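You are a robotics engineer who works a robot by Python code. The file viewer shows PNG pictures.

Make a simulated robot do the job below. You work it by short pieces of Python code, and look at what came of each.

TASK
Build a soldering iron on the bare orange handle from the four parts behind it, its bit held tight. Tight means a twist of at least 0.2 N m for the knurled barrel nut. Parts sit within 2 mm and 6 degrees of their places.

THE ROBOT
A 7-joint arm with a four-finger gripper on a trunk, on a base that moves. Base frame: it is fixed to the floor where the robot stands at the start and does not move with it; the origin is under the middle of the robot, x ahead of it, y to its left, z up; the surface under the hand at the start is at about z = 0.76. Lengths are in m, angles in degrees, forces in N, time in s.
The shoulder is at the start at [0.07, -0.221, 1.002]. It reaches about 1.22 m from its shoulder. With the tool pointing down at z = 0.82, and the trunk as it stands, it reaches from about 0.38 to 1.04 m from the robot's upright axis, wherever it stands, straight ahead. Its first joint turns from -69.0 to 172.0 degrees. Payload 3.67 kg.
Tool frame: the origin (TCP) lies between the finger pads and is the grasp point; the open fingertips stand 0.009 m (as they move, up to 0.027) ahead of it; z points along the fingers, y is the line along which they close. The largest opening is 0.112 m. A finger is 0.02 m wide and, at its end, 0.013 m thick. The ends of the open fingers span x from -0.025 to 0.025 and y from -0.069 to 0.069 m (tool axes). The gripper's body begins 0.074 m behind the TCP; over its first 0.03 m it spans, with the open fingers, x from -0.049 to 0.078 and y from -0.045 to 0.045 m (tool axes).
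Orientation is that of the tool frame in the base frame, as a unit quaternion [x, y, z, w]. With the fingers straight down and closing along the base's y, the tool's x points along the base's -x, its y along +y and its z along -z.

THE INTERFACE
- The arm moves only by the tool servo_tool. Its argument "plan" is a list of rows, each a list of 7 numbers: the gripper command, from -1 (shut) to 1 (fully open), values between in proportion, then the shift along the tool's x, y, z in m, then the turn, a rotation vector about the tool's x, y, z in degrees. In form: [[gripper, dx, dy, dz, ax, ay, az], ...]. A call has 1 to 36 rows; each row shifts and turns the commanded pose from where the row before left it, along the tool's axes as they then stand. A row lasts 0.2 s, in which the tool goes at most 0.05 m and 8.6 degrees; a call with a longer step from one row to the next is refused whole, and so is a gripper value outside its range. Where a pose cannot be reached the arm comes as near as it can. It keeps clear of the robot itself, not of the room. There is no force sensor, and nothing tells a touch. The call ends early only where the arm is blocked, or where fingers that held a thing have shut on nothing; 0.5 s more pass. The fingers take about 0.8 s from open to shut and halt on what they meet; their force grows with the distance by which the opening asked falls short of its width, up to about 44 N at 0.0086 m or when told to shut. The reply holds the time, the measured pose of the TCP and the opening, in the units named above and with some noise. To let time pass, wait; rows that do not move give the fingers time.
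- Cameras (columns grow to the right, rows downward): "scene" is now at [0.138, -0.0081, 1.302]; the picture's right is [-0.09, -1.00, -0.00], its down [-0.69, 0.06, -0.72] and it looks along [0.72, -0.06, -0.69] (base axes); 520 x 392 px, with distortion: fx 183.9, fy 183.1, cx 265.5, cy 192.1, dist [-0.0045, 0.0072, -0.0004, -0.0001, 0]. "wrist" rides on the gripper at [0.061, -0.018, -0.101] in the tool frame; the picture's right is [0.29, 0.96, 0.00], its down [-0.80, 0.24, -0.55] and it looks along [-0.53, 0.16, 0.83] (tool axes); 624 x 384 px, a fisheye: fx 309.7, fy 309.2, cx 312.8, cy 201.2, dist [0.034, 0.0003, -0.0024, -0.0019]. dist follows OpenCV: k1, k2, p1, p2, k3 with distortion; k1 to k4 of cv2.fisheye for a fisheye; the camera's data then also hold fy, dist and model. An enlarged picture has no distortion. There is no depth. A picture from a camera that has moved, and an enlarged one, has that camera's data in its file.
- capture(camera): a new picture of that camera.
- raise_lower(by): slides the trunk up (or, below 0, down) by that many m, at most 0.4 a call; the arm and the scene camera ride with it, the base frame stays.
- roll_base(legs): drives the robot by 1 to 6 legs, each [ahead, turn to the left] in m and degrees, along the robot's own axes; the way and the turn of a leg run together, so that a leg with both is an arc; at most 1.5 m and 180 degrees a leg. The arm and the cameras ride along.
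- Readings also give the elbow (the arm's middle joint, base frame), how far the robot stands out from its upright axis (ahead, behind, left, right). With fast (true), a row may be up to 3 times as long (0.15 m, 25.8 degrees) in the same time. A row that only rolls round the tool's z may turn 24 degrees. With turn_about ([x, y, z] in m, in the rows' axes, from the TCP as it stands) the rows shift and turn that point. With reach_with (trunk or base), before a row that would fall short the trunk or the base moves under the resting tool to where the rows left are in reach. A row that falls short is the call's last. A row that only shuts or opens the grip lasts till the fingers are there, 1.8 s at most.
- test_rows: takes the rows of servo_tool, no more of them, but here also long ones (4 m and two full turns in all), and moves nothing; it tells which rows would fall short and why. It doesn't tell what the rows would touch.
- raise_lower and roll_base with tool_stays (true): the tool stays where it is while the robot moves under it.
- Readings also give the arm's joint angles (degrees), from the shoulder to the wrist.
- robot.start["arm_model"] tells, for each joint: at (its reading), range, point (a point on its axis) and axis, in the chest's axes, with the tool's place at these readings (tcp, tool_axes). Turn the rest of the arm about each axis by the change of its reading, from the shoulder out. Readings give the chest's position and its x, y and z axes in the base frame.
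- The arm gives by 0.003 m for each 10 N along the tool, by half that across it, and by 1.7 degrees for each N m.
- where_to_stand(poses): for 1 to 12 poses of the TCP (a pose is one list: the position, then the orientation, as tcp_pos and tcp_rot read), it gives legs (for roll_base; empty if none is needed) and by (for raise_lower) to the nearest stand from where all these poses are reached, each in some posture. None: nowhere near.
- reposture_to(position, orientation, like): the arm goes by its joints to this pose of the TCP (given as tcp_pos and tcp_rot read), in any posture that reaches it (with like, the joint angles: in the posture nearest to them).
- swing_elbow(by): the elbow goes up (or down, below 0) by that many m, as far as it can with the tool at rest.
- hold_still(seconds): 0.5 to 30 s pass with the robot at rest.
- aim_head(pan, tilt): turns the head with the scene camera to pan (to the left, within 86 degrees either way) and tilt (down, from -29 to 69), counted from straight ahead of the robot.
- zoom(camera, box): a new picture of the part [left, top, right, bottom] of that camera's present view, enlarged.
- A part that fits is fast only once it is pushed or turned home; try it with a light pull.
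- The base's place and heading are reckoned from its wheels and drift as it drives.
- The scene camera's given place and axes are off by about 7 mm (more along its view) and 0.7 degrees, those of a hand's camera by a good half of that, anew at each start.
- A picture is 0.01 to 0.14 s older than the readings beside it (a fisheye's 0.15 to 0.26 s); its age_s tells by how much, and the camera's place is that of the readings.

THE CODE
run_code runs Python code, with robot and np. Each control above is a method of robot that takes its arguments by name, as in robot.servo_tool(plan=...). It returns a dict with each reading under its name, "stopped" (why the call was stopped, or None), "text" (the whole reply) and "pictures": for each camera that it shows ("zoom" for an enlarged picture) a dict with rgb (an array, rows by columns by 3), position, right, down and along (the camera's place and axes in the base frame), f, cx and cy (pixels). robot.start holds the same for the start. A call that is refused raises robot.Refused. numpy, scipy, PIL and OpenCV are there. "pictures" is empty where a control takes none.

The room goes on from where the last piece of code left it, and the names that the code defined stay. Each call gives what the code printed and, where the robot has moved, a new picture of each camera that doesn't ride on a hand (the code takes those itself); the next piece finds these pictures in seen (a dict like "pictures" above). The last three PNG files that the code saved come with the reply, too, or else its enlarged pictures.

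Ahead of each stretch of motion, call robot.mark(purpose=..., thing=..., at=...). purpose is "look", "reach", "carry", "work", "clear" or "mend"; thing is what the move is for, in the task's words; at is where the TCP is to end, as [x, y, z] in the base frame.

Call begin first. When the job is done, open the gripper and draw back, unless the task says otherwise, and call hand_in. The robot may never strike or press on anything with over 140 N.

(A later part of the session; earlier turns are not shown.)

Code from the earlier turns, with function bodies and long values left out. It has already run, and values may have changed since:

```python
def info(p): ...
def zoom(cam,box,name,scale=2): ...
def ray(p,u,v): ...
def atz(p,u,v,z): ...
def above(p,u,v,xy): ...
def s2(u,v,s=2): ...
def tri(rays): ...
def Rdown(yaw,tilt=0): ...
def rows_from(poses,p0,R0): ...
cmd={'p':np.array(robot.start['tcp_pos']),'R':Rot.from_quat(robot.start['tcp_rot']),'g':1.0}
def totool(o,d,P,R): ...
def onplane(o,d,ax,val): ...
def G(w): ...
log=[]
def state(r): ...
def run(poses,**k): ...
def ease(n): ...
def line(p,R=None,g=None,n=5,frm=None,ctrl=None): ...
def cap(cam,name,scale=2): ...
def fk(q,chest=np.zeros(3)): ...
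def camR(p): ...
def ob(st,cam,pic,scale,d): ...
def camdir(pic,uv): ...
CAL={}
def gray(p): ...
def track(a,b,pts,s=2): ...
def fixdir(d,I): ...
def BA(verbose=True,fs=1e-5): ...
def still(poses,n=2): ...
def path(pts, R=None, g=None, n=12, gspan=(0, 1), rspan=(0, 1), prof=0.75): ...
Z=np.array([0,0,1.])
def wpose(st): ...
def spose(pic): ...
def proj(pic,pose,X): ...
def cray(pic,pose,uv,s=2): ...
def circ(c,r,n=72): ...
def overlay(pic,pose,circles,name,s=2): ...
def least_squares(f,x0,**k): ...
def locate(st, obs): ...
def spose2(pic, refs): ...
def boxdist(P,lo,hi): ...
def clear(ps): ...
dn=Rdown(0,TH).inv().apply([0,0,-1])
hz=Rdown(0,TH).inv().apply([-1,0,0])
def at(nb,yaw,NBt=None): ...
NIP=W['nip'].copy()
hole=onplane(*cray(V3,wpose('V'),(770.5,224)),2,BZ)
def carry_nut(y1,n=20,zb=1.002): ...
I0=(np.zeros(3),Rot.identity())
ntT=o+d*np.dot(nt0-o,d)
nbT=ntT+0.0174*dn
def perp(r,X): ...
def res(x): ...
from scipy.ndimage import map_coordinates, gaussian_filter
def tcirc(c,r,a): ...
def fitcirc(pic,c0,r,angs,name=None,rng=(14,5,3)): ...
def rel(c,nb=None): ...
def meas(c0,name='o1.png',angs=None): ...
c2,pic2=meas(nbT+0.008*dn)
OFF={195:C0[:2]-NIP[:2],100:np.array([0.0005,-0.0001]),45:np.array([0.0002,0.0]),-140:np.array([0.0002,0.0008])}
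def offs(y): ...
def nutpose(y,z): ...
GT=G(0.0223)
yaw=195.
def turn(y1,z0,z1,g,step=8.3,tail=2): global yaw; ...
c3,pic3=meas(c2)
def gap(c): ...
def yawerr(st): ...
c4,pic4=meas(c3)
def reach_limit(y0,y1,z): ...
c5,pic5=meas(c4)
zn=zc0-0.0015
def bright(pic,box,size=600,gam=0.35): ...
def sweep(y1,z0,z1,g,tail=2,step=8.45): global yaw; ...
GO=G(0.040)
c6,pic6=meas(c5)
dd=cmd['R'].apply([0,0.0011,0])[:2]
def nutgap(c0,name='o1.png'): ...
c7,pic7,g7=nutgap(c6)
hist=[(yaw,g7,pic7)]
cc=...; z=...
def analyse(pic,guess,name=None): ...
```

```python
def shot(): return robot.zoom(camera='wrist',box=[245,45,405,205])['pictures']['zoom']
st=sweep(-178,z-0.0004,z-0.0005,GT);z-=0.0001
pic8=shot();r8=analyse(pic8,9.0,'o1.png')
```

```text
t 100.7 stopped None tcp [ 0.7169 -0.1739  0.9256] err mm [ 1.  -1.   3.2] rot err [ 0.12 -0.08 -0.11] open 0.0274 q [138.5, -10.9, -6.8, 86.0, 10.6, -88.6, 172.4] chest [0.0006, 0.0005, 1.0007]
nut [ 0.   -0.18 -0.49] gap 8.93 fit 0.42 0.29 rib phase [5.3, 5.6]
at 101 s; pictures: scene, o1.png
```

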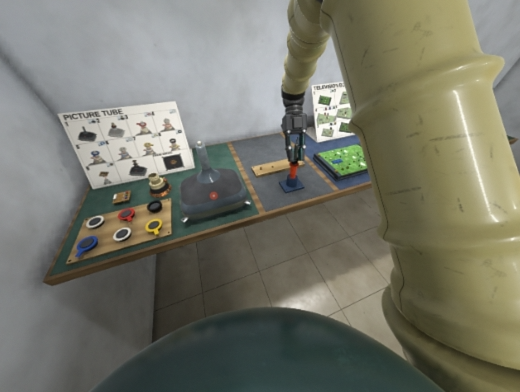

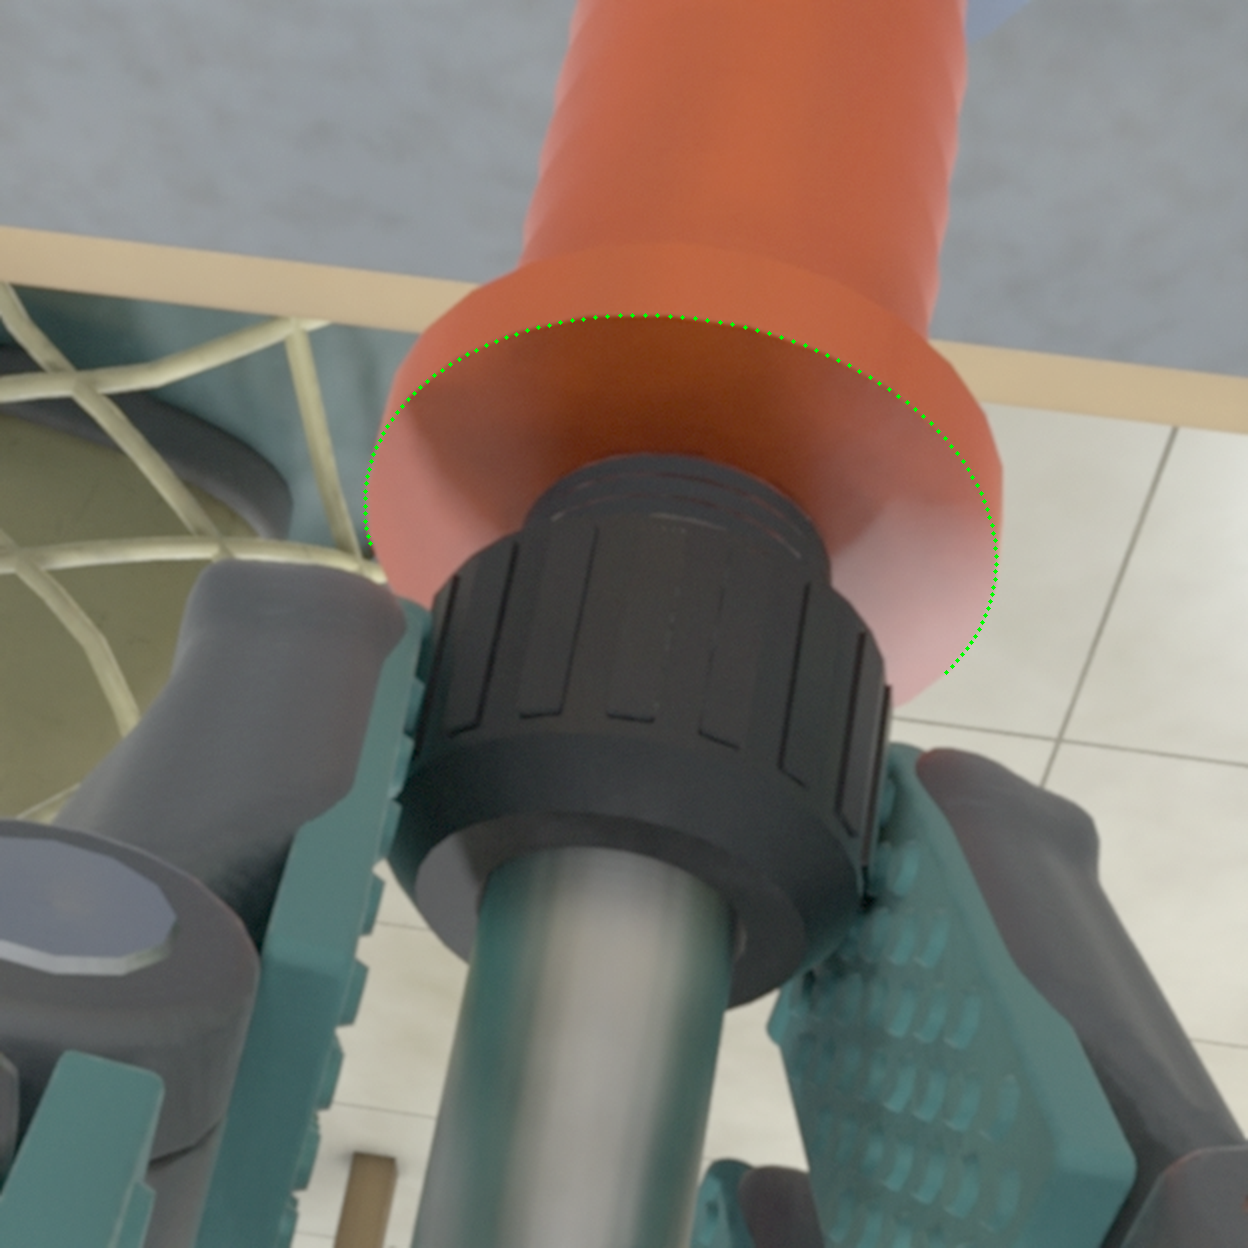

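```python
def regrip(y1):
    global z
    ys=list(np.linspace(yaw,y1,20)[1:])+list(np.linspace(y1,y1-(715-(y1-yaw)),18)[1:])
    t=robot.test_rows(plan=rows_from([(0,*nutpose(y,z)) for y in ys],cmd['p'],cmd['R']))['text'];print(t);assert 'every row' in t
    robot.mark(purpose='work',thing='knurled barrel nut',at=nutpose(y1,z)[0].tolist())
    run([(GO,cmd['p'],cmd['R'])])
    sweep(y1,z,z,GO,tail=0)
    return run(still([(G(0.032),*nutpose(yaw,z)),(GT,*nutpose(yaw,z))],2))
def stroke(g0,stops):
    global z
    robot.mark(purpose='work',thing='knurled barrel nut',at=nutpose(stops[-1],z-0.0015)[0].tolist())
    pic=shot();r=analyse(pic,g0);H=[(yaw,r,pic,None)]
    for i,y1 in enumerate(stops):
        dz=0.0015*(yaw-y1)/360
        st=sweep(y1,z-0.0004,z-dz-0.0004,GT);z-=dz
        pic=shot();r=analyse(pic,r[0]-dz*700,f'o{i+1}.png');H.append((yaw,r,pic,st))
        dph=(r[1]-H[-2][1][1]+9)%18-9
        if H[-2][1][0]-r[0]<dz*500 or yawerr(st)>0.5 or np.abs(dph).min()>3: print('stop');return H,True
    return H,False
regrip(205)
H3,done=stroke(8.93,(88,-29,-150))
```

```text
every row is in reach
t 101.3 stopped None tcp [ 0.7162 -0.1723  0.9251] err mm [0.3 0.6 2.7] rot err [ 0.12 -0.08 -0.11] open 0.0402 q [138.5, -10.9, -6.8, 86.1, 10.6, -88.5, 172.4] chest [0.0006, 0.0006, 1.0008]
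t 109.4 stopped None tcp [ 0.7199 -0.17    0.9249] err mm [1.  0.  2.1] rot err [ 0.35 -0.25 -0.14] open 0.0402 q [121.2, 48.9, 58.6, 99.6, -36.9, -67.9, -75.3] chest [0.0002, -0.0002, 1.0021]
t 112.2 stopped None tcp [ 0.717  -0.1745  0.9245] err mm [0.3 0.6 1.7] rot err [-0.2   0.01  0.13] open 0.0402 q [117.1, 29.6, 60.2, 87.0, -51.3, -109.3, -155.9] chest [0.0002, 0.0003, 1.0021]
t 113.5 stopped None tcp [ 0.7165 -0.1746  0.9241] err mm [-0.2  0.5  1.3] rot err [-0.23  0.15  0.14] open 0.0282 q [117.1, 29.5, 60.2, 87.0, -51.3, -109.3, -155.9] chest [0.0, -0.0001, 1.0021]
nut [ 0.    0.03 -0.1 ] gap 9.01 fit 0.33 0.26 rib phase [6.2, 8.3]
t 117.0 stopped None tcp [ 0.7199 -0.1686  0.9245] err mm [-0.4  1.2  2.6] rot err [-0.1   0.2  -0.23] open 0.0282 q [133.7, 47.3, 42.8, 106.4, -33.5, -50.2, -60.7] chest [0.0001, -0.0005, 1.0036]
nut [0.   0.07 0.  ] gap 8.63 fit 0.26 0.25 rib phase [5.9, 8.5]
t 121.8 stopped None tcp [ 0.7251 -0.1754  0.9241] err mm [ 1.5 -0.   2.6] rot err [-0.37  0.13  0.22] open 0.0282 q [134.2, 35.8, 49.6, 120.1, -99.8, -72.7, 107.9] chest [0.0, -0.0004, 1.0004]
nut [-0.    0.04  0.18] gap 8.21 fit 0.32 0.26 rib phase [7.0, -8.8]
t 125.6 stopped None tcp [ 0.7176 -0.1747  0.923 ] err mm [1.1 0.1 2. ] rot err [-0.14  0.03  0.06] open 0.0282 q [139.1, -1.2, 11.1, 87.8, -17.1, -86.0, 167.6] chest [-0.0004, -0.0009, 1.0011]
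nut [ 0.   -0.09  0.06] gap 7.59 fit 0.43 0.51 rib phase [7.7, -8.7]
at 126 s; pictures: scene, o1.png, o2.png, o3.png
```

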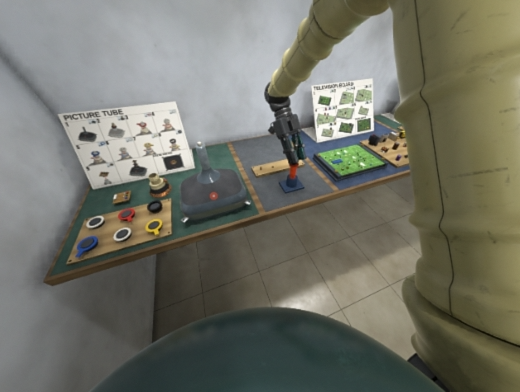

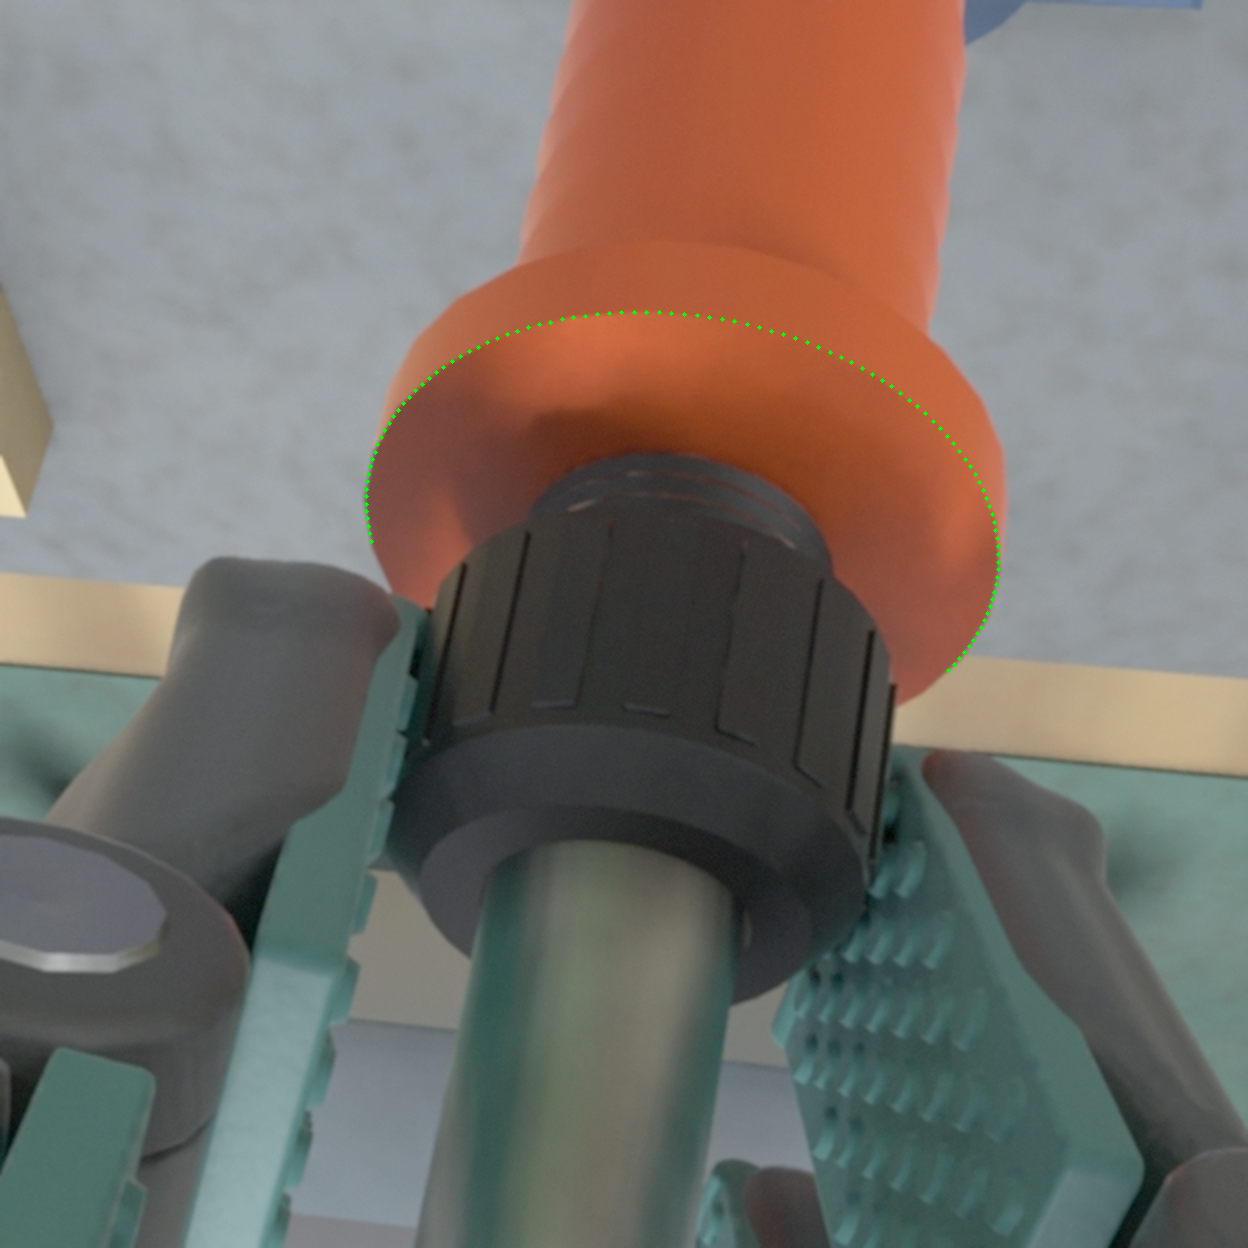

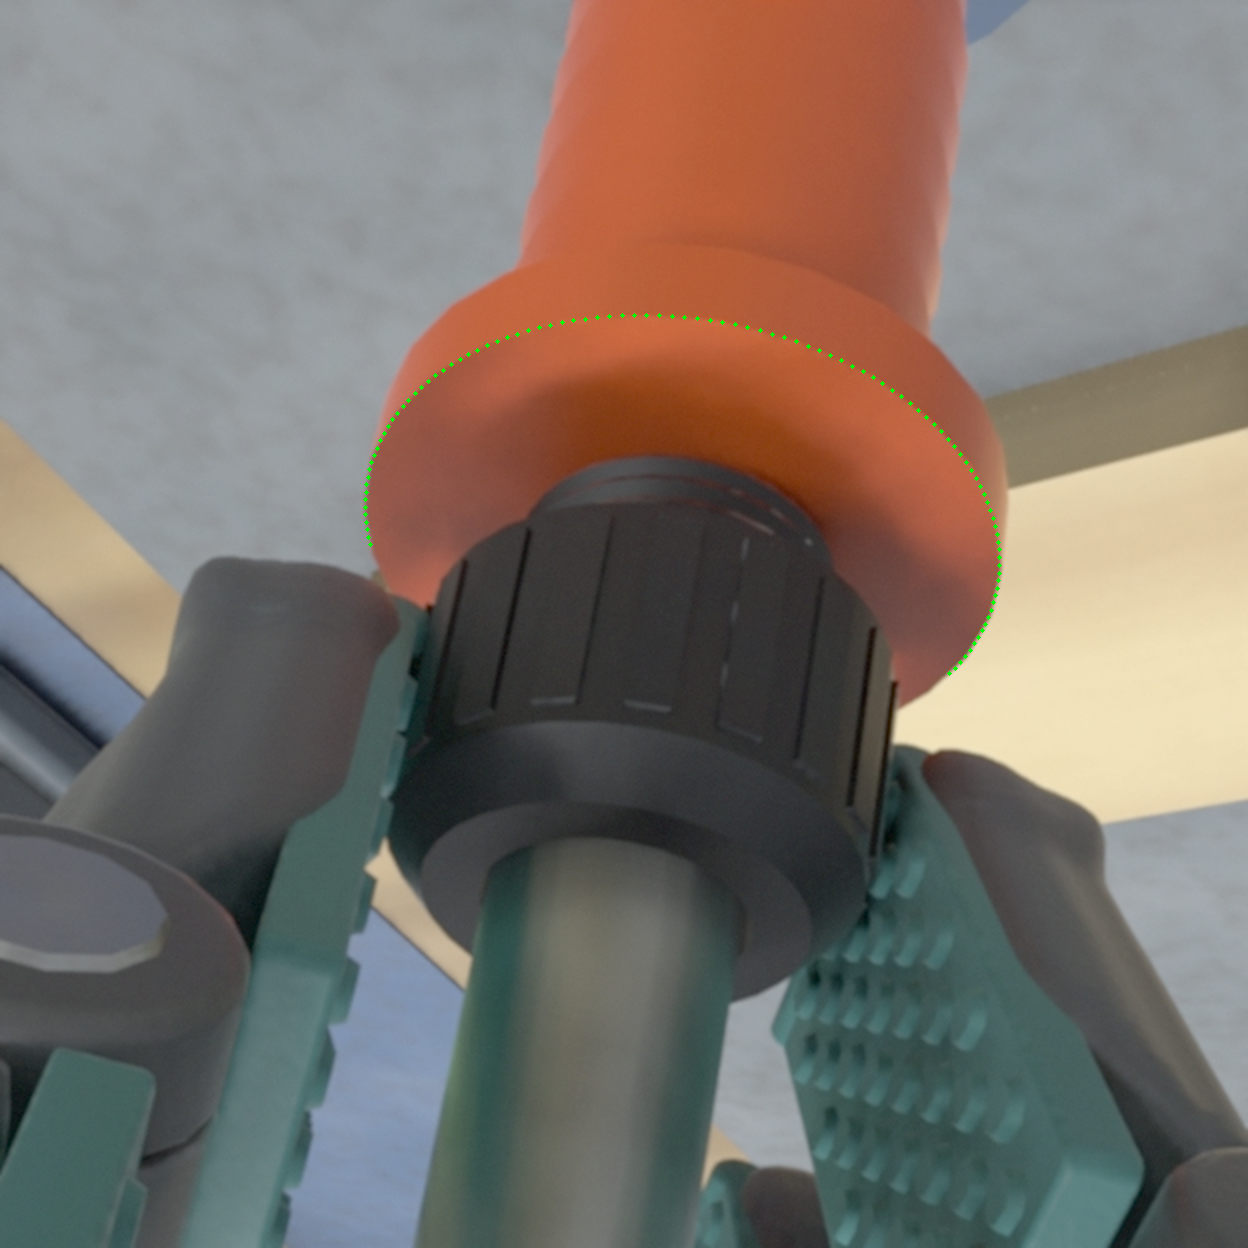

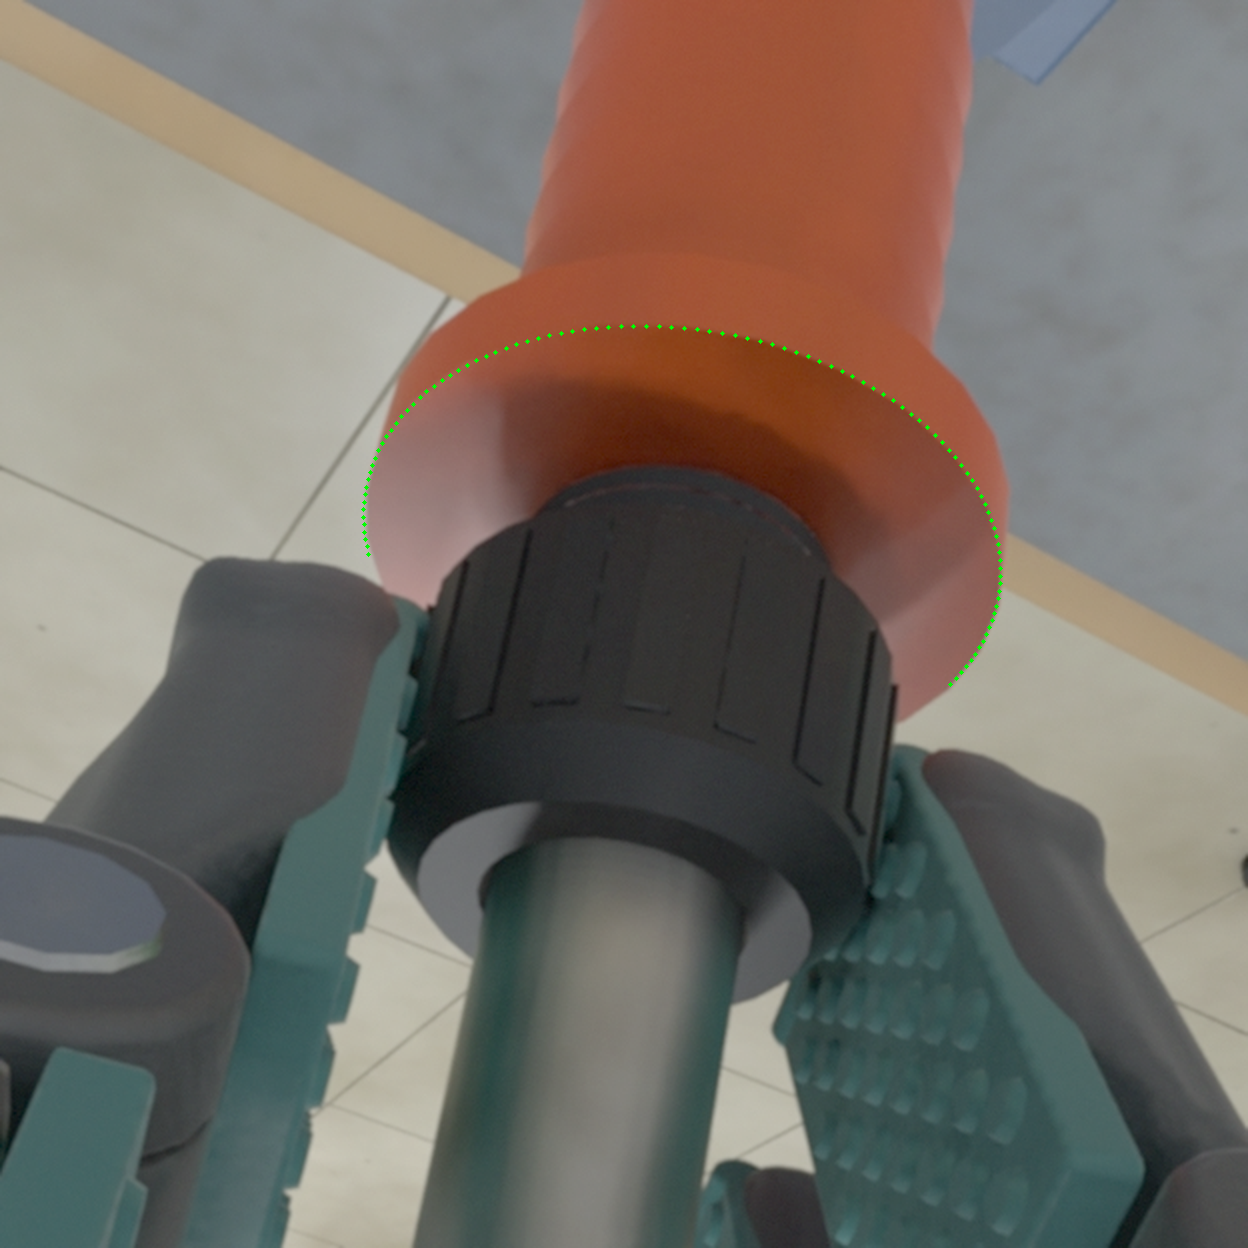

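```python
assert reach_limit(yaw,-184,z)==-184
sweep(-178,z-0.0004,z-0.0005,GT,tail=1);z-=0.0001
r=analyse(shot(),7.5)
assert np.abs((r[1]-H3[-1][1][1]+9)%18-9).min()<3
z-=0.0004
regrip(208)
H4,done=stroke(7.45,(70,-60,-150))
a7=zoom('scene',[270,122,330,172],'a7.png')
```

```text
every row is in reach 
t 126.9 stopped None tcp [ 0.7164 -0.1738  0.9221] err mm [ 0.5 -0.9  1.2] rot err [ 0.08 -0.09  0.14] open 0.0282 q [138.3, -11.2, -6.9, 86.0, 10.6, -88.4, 172.3] chest [-0.0, 0.0009, 1.0027]
nut [ 0.   -0.07  0.08] gap 7.38 fit 0.46 0.46 rib phase [7.4, -8.6]
every row is in reach
t 127.8 stopped None tcp [ 0.7162 -0.1734  0.922 ] err mm [ 0.3 -0.5  1.1] rot err [ 0.11  0.02 -0.11] open 0.0399 q [138.3, -11.2, -6.9, 86.0, 10.7, -88.5, 172.5] chest [-0.0, 0.0008, 1.0027]
t 135.2 stopped None tcp [ 0.7199 -0.1713  0.9235] err mm [ 1.1 -1.2  2.6] rot err [ 0.03 -0.22 -0.21] open 0.0399 q [120.7, 48.4, 58.8, 98.9, -36.6, -69.3, -77.4] chest [-0.0011, -0.0006, 1.0028]
t 138.1 stopped None tcp [ 0.7163 -0.174   0.9214] err mm [-0.5  1.3  0.5] rot err [-0.02  0.15  0.14] open 0.0399 q [117.2, 29.1, 60.1, 87.4, -52.4, -109.4, -158.4] chest [0.0004, -0.0001, 1.0019]
t 139.4 stopped None tcp [ 0.717  -0.1747  0.9217] err mm [0.2 0.6 0.8] rot err [ 0.09  0.17 -0.24] open 0.0277 q [117.2, 29.3, 60.0, 87.4, -52.1, -109.3, -158.0] chest [0.0004, 0.0001, 1.0018]
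nut [-0.   -0.11 -0.95] gap 7.31 fit 0.32 0.46 rib phase [-6.5, -6.1]
t 143.5 stopped None tcp [ 0.7213 -0.1694  0.9219] err mm [-0.2  0.6  2. ] rot err [ 0.2  -0.14 -0.54] open 0.0271 q [141.8, 44.6, 33.3, 112.4, -36.2, -36.0, -42.6] chest [0.0004, -0.0003, 1.0018]
nut [ 0.    0.06 -0.98] gap 6.9 fit 0.42 0.27 rib phase [8.9, -7.9]
t 148.0 stopped None tcp [ 0.7215 -0.1764  0.9205] err mm [-0.6  0.4  1.2] rot err [-0.01 -0.02 -0.34] open 0.0268 q [154.1, -10.3, 10.7, 112.5, -48.1, -40.8, 112.4] chest [0.0002, -0.0, 1.0019]
nut [-0.    0.14 -0.67] gap 6.2 fit 0.27 0.47 rib phase [5.0, 6.8]
stop
at 148 s; pictures: scene, o1.png, o2.png, a7.png
```

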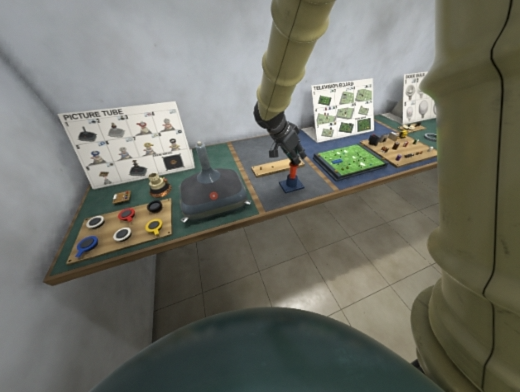

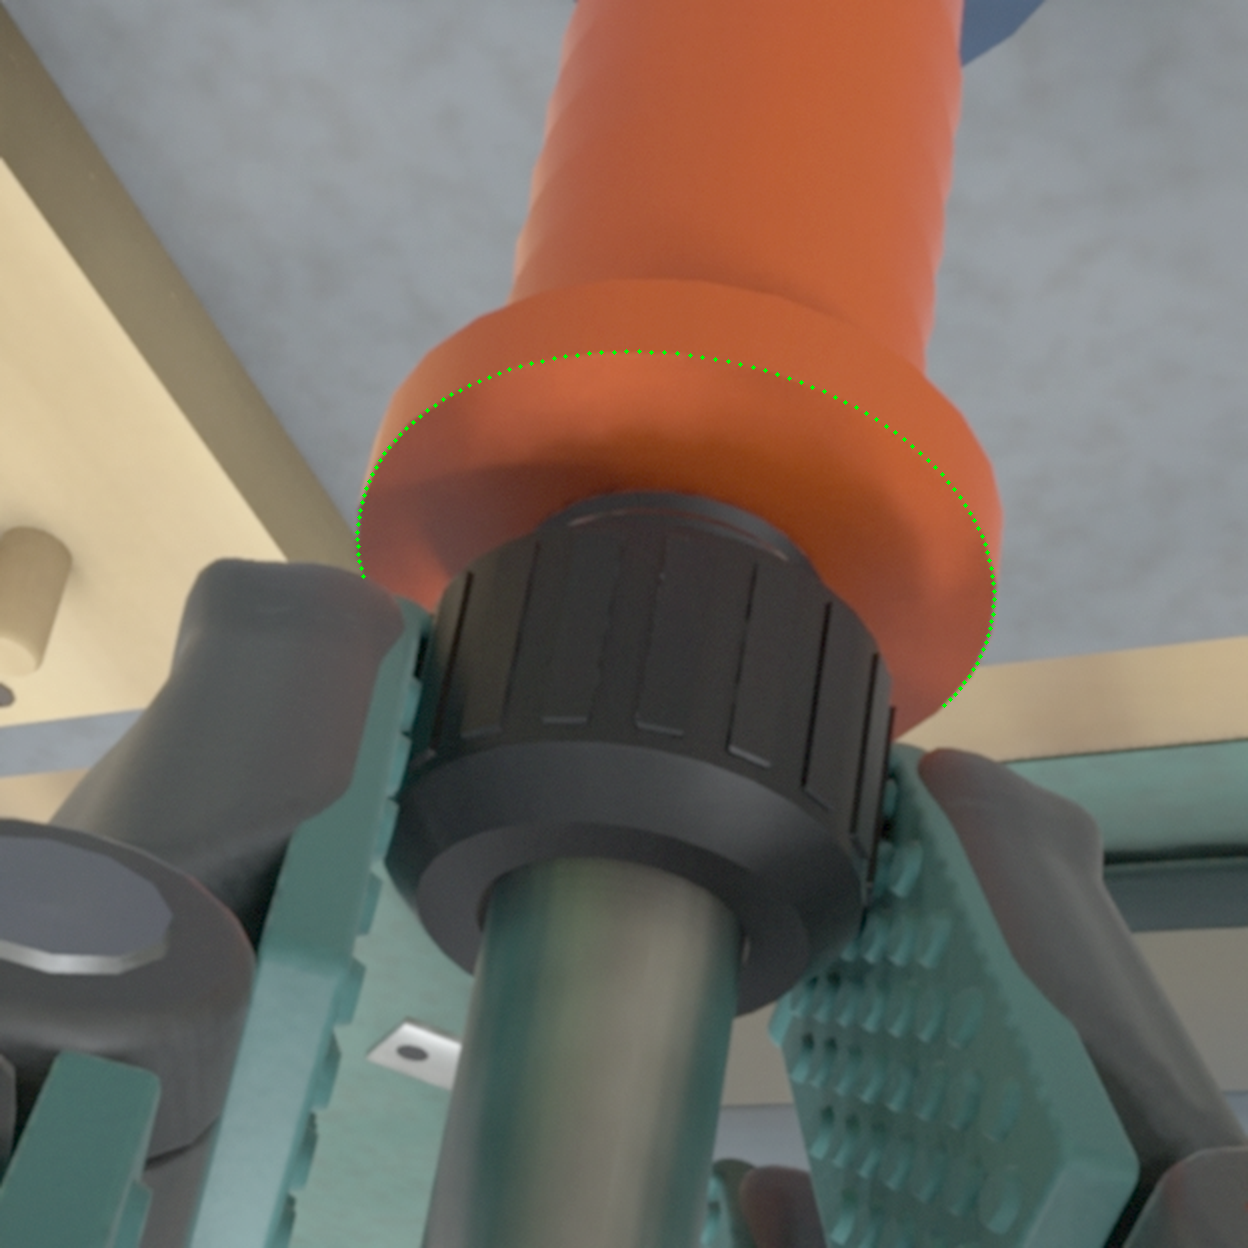

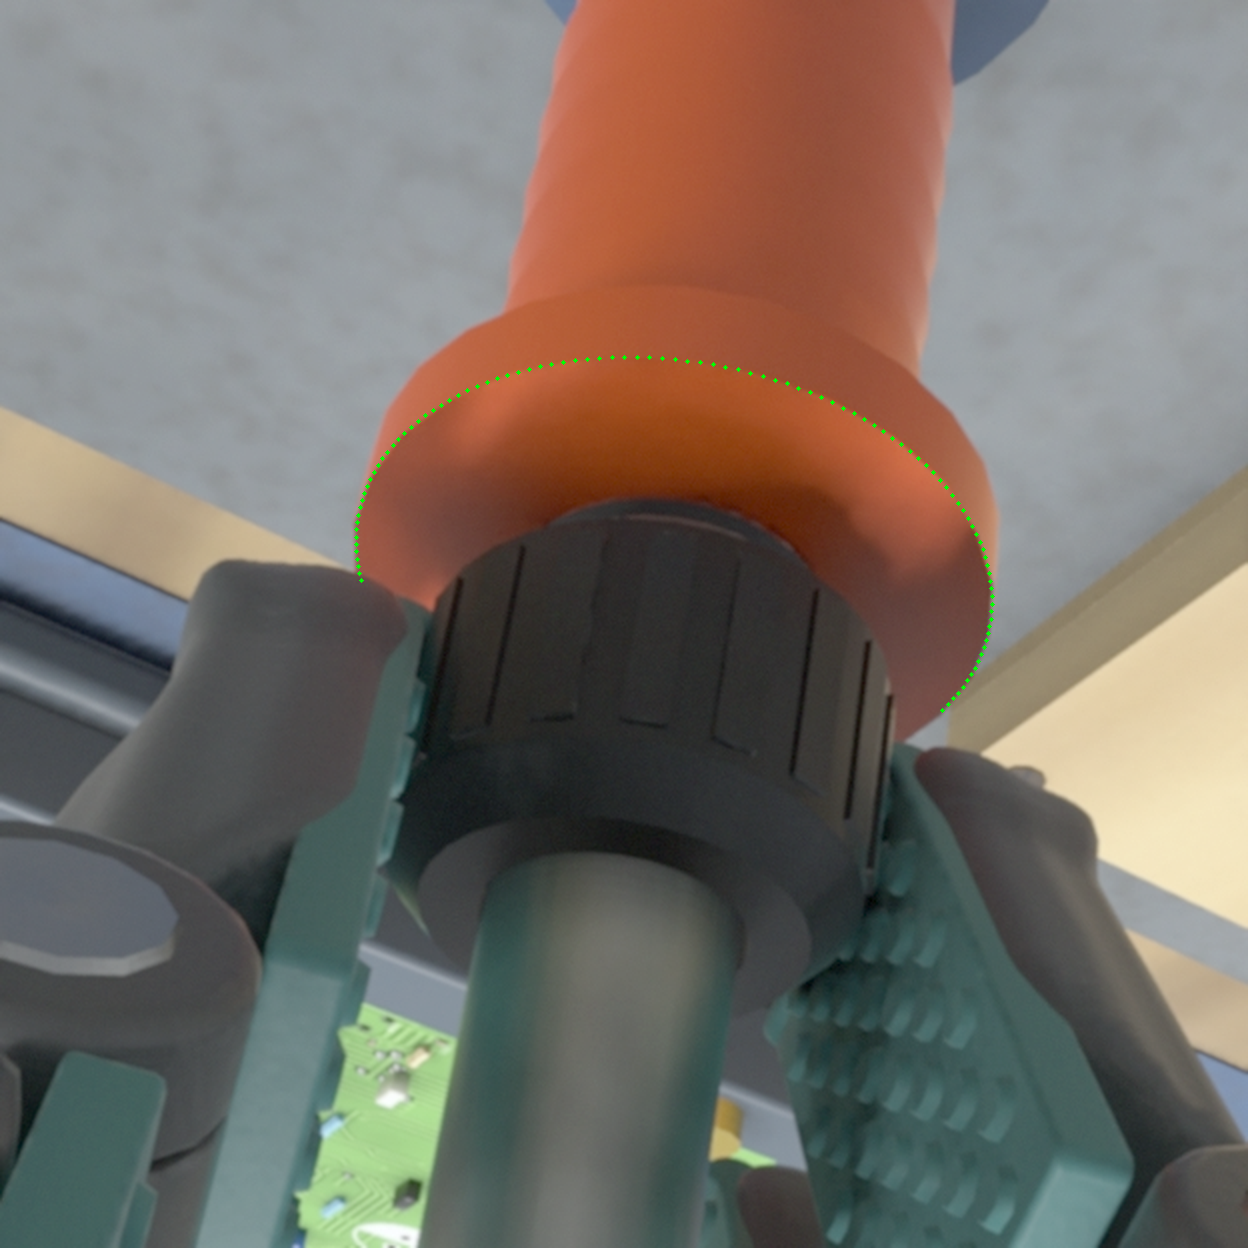

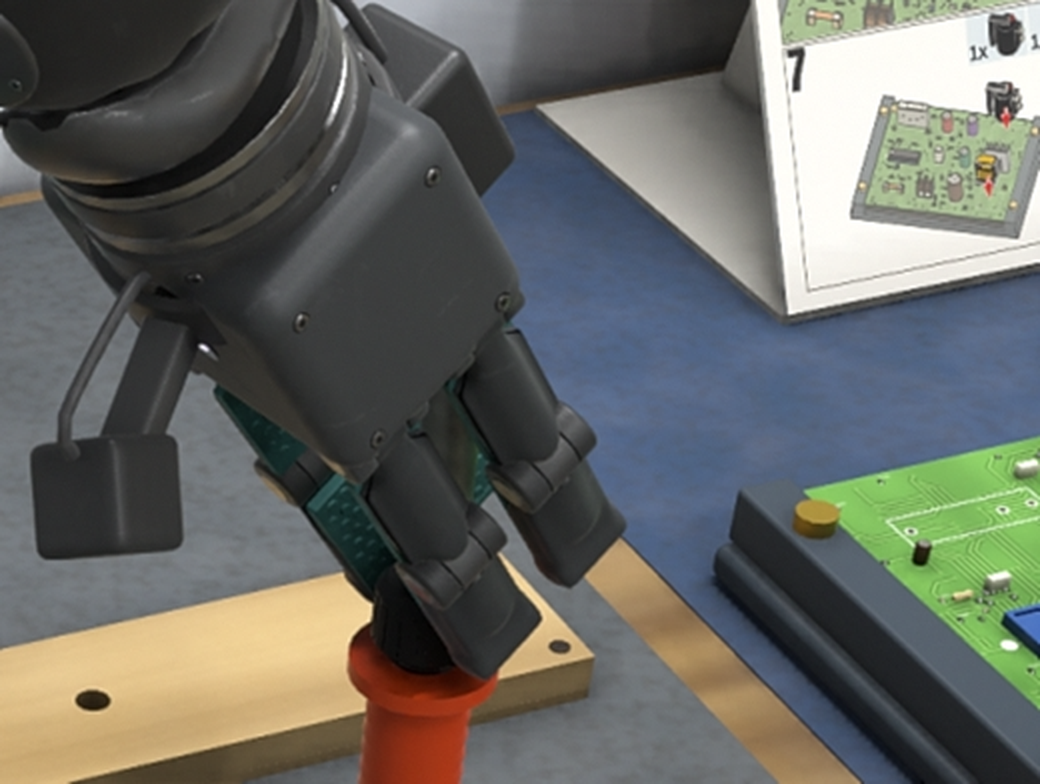

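```python
b8=cap('wrist','b8.png')
b9=zoom('wrist',[255,0,435,110],'b9.png')
b10=zoom('wrist',[370,110,560,330],'b10.png')
print(log[-1]['r']['text'])
```

```text
clock: 148.0
tcp_pos: [0.7215, -0.1764, 0.9205]
tcp_rot: [0.479, 0.824, -0.151, 0.26]
opening: 0.0268
joint angles: [154.1, -10.3, 10.7, 112.5, -48.1, -40.8, 112.4]
elbow: [0.3239, -0.1219, 1.4463]
joints allow a turn about the tool's z of: [20.0, -300.0]
trunk travel left (down, up): [-0.45, 0.39]
robot x, y, heading: [0.0008, 0.0021, 0.1]
stands out: [0.761, 0.28, 0.3, 0.3]
chest position: [0.0002, -0.0, 1.0019]
chest axes: [[1.0, -0.0001, -0.0001], [0.0001, 1.0, 0.0005], [0.0001, -0.0005, 1.0]]
head pan, tilt: [-5.2, 43.8]
at 148 s; pictures: b8.png, b9.png, b10.png
```

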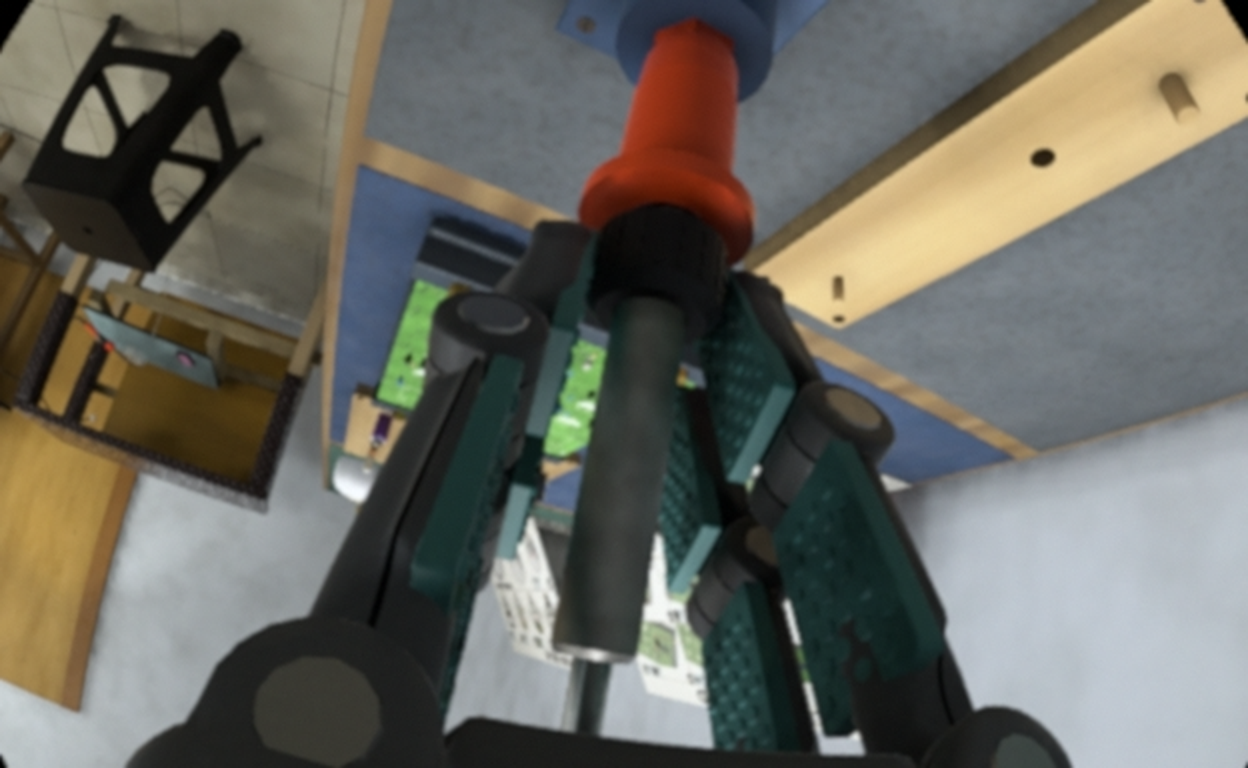

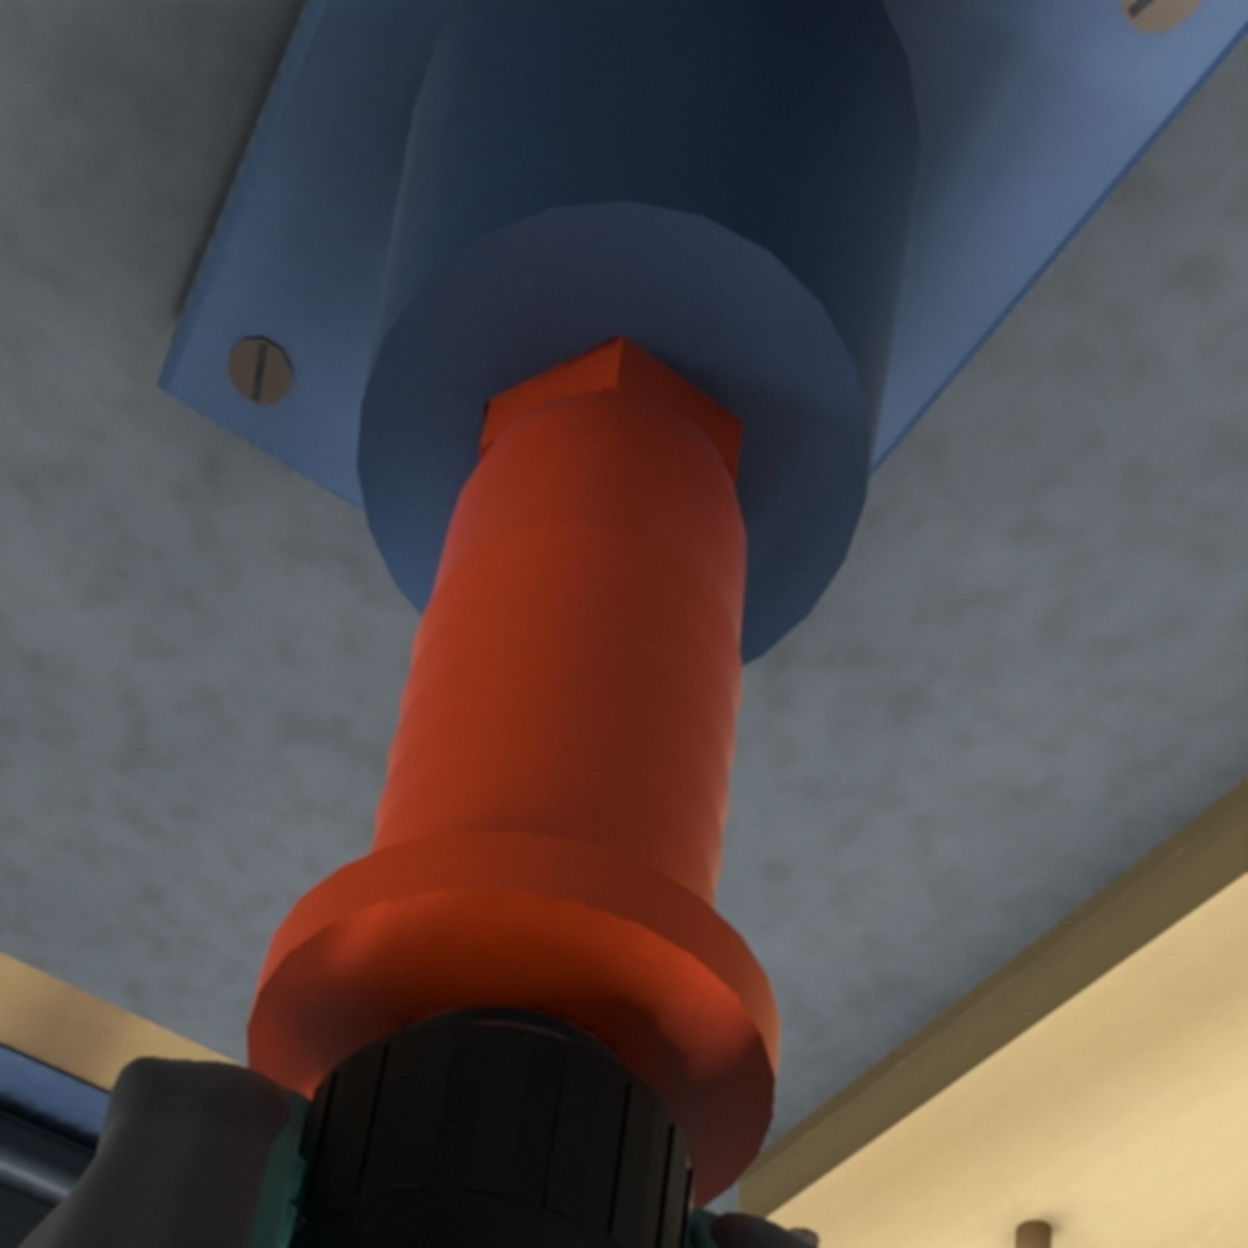

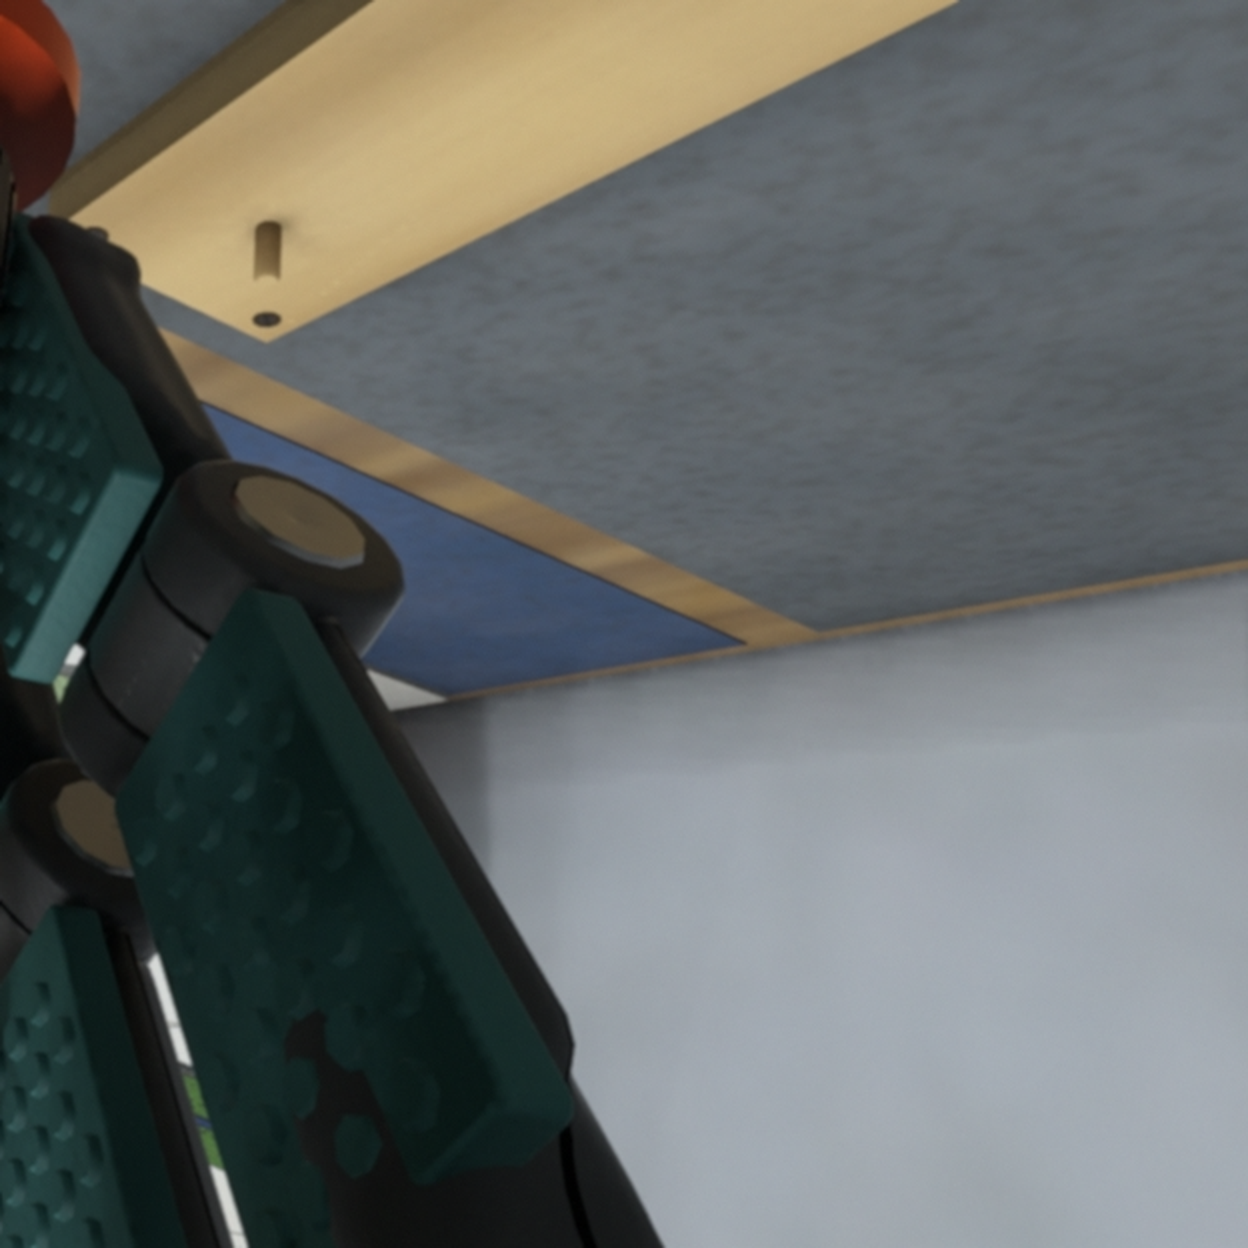

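```python
st=log[-1]
pp=locate(st,[(b9,(260,370),'sFR'),(b10,(266,319),'bBR'),(b8,(1043,157),hole),(b9,(1161,-8),'sBL')])
pic=H4[-1][2]
c,e=fitcirc(pic,nbT+0.0055*dn-0.00096*hz,0.019,np.arange(-110,100,2.),rng=(9,4,3));print(rel(c))
t,e=fitcirc(pic,ntT-0.0005*dn,0.011,np.arange(-115,95,2.),rng=(12,5,2.5));print(rel(t,ntT))
print('collar world',pp[0]+pp[1].apply(c+0.0008*hz)-NIP,'nut',pp[0]+pp[1].apply(t)-NIP)
sp=spose2(a7,[('bFR',(559,646))])
overlay(a7,sp,[(NIP-0.016*Z,0.019)],'o1.png')
reach_limit(yaw,-190,z)
```

```text
located [ 0.7212 -0.1757  0.9214] vs cmd [-0.94  1.18  2.03] [-0.08 -0.07 -0.3 ] cost 5.9
[-0.52  0.15  5.18]
[ 0.23  0.09 -0.81]
collar world [-0.0007  0.0019 -0.0153] nut [-0.0007  0.0019  0.0081]
would fall short: row 16 (row 16: the arm would meet the robot's body; short by 0.0 m and 3.0 degrees; another posture of the arm reaches the last pose; with reach_with the robot looks for a place from which the rows are in reach) -190.0
at 148 s; pictures: scene, o1.png
```

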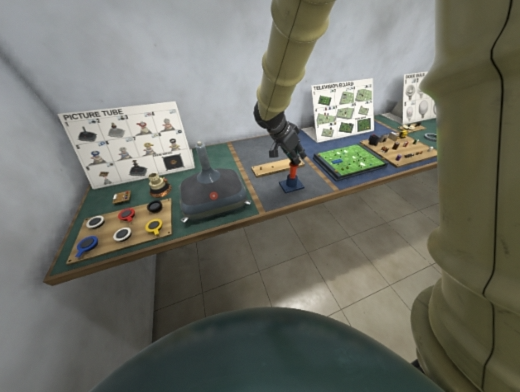

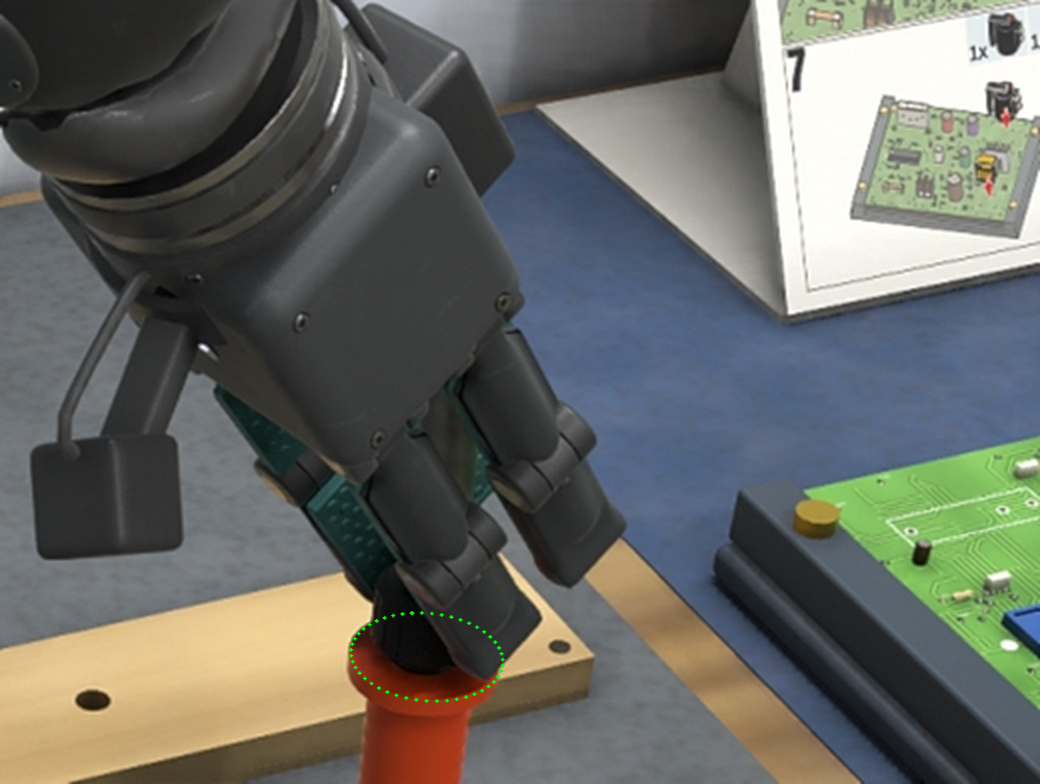

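```python
OFF0=dict(OFF)
OFF[-60]=offs(-60)
OFF[-75]=OFF[-60]+[0.0004,-0.0011];OFF[-140]=OFF[-140]+[0.0003,-0.0007];OFF[-150]=OFF[-150]+[0.0003,-0.0007]
H5=[H4[-1]];r=H4[-1][1]
for i,y1 in enumerate((-125,-152,-178)):
    dz=0.0015*(yaw-y1)/360
    st=sweep(y1,z-0.0004,z-dz-0.0004,GT);z-=dz
    pic=shot();r=analyse(pic,r[0]-dz*700,f'o{i+1}.png');H5.append((yaw,r,pic,st))
    dph=(r[1]-H5[-2][1][1]+9)%18-9;print(dph)
    if yawerr(st)>0.3 or np.abs(dph).min()>2.5: print('stop');break
```

```text
t 150.3 stopped None tcp [ 0.7177 -0.1763  0.9212] err mm [-0.4  1.   2.1] rot err [ 0.01 -0.   -0.31] open 0.0268 q [142.9, -10.8, 5.5, 92.7, -19.2, -75.9, 144.3] chest [0.0007, -0.0008, 1.0027]
nut [ 0.    0.05 -0.74] gap 5.99 fit 0.28 0.25 rib phase [5.0, 6.9]
[0.  0.1]
t 151.8 stopped None tcp [ 0.7175 -0.1754  0.9211] err mm [ 0.8 -0.   2.1] rot err [0.19 0.2  0.08] open 0.0268 q [139.7, -9.7, 1.1, 87.5, -6.2, -84.5, 159.3] chest [0.0008, -0.0008, 1.0024]
nut [ 0.   -0.19 -1.21] gap 5.84 fit 0.39 0.3 rib phase [3.2, 3.3]
[-1.8 -3.6]
t 153.3 stopped None tcp [ 0.717 -0.173  0.921] err mm [0.8 0.6 2.2] rot err [ 0.15 -0.3  -0.  ] open 0.0277 q [138.3, -11.2, -7.0, 86.1, 10.9, -88.1, 172.2] chest [0.0024, -0.0006, 1.0016]
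nut [-0.   -0.05 -0.99] gap 5.75 fit 0.33 0.34 rib phase [-1.0, -1.1]
[-4.2 -4.4]
stop
at 153 s; pictures: scene, o1.png, o2.png, o3.png
```

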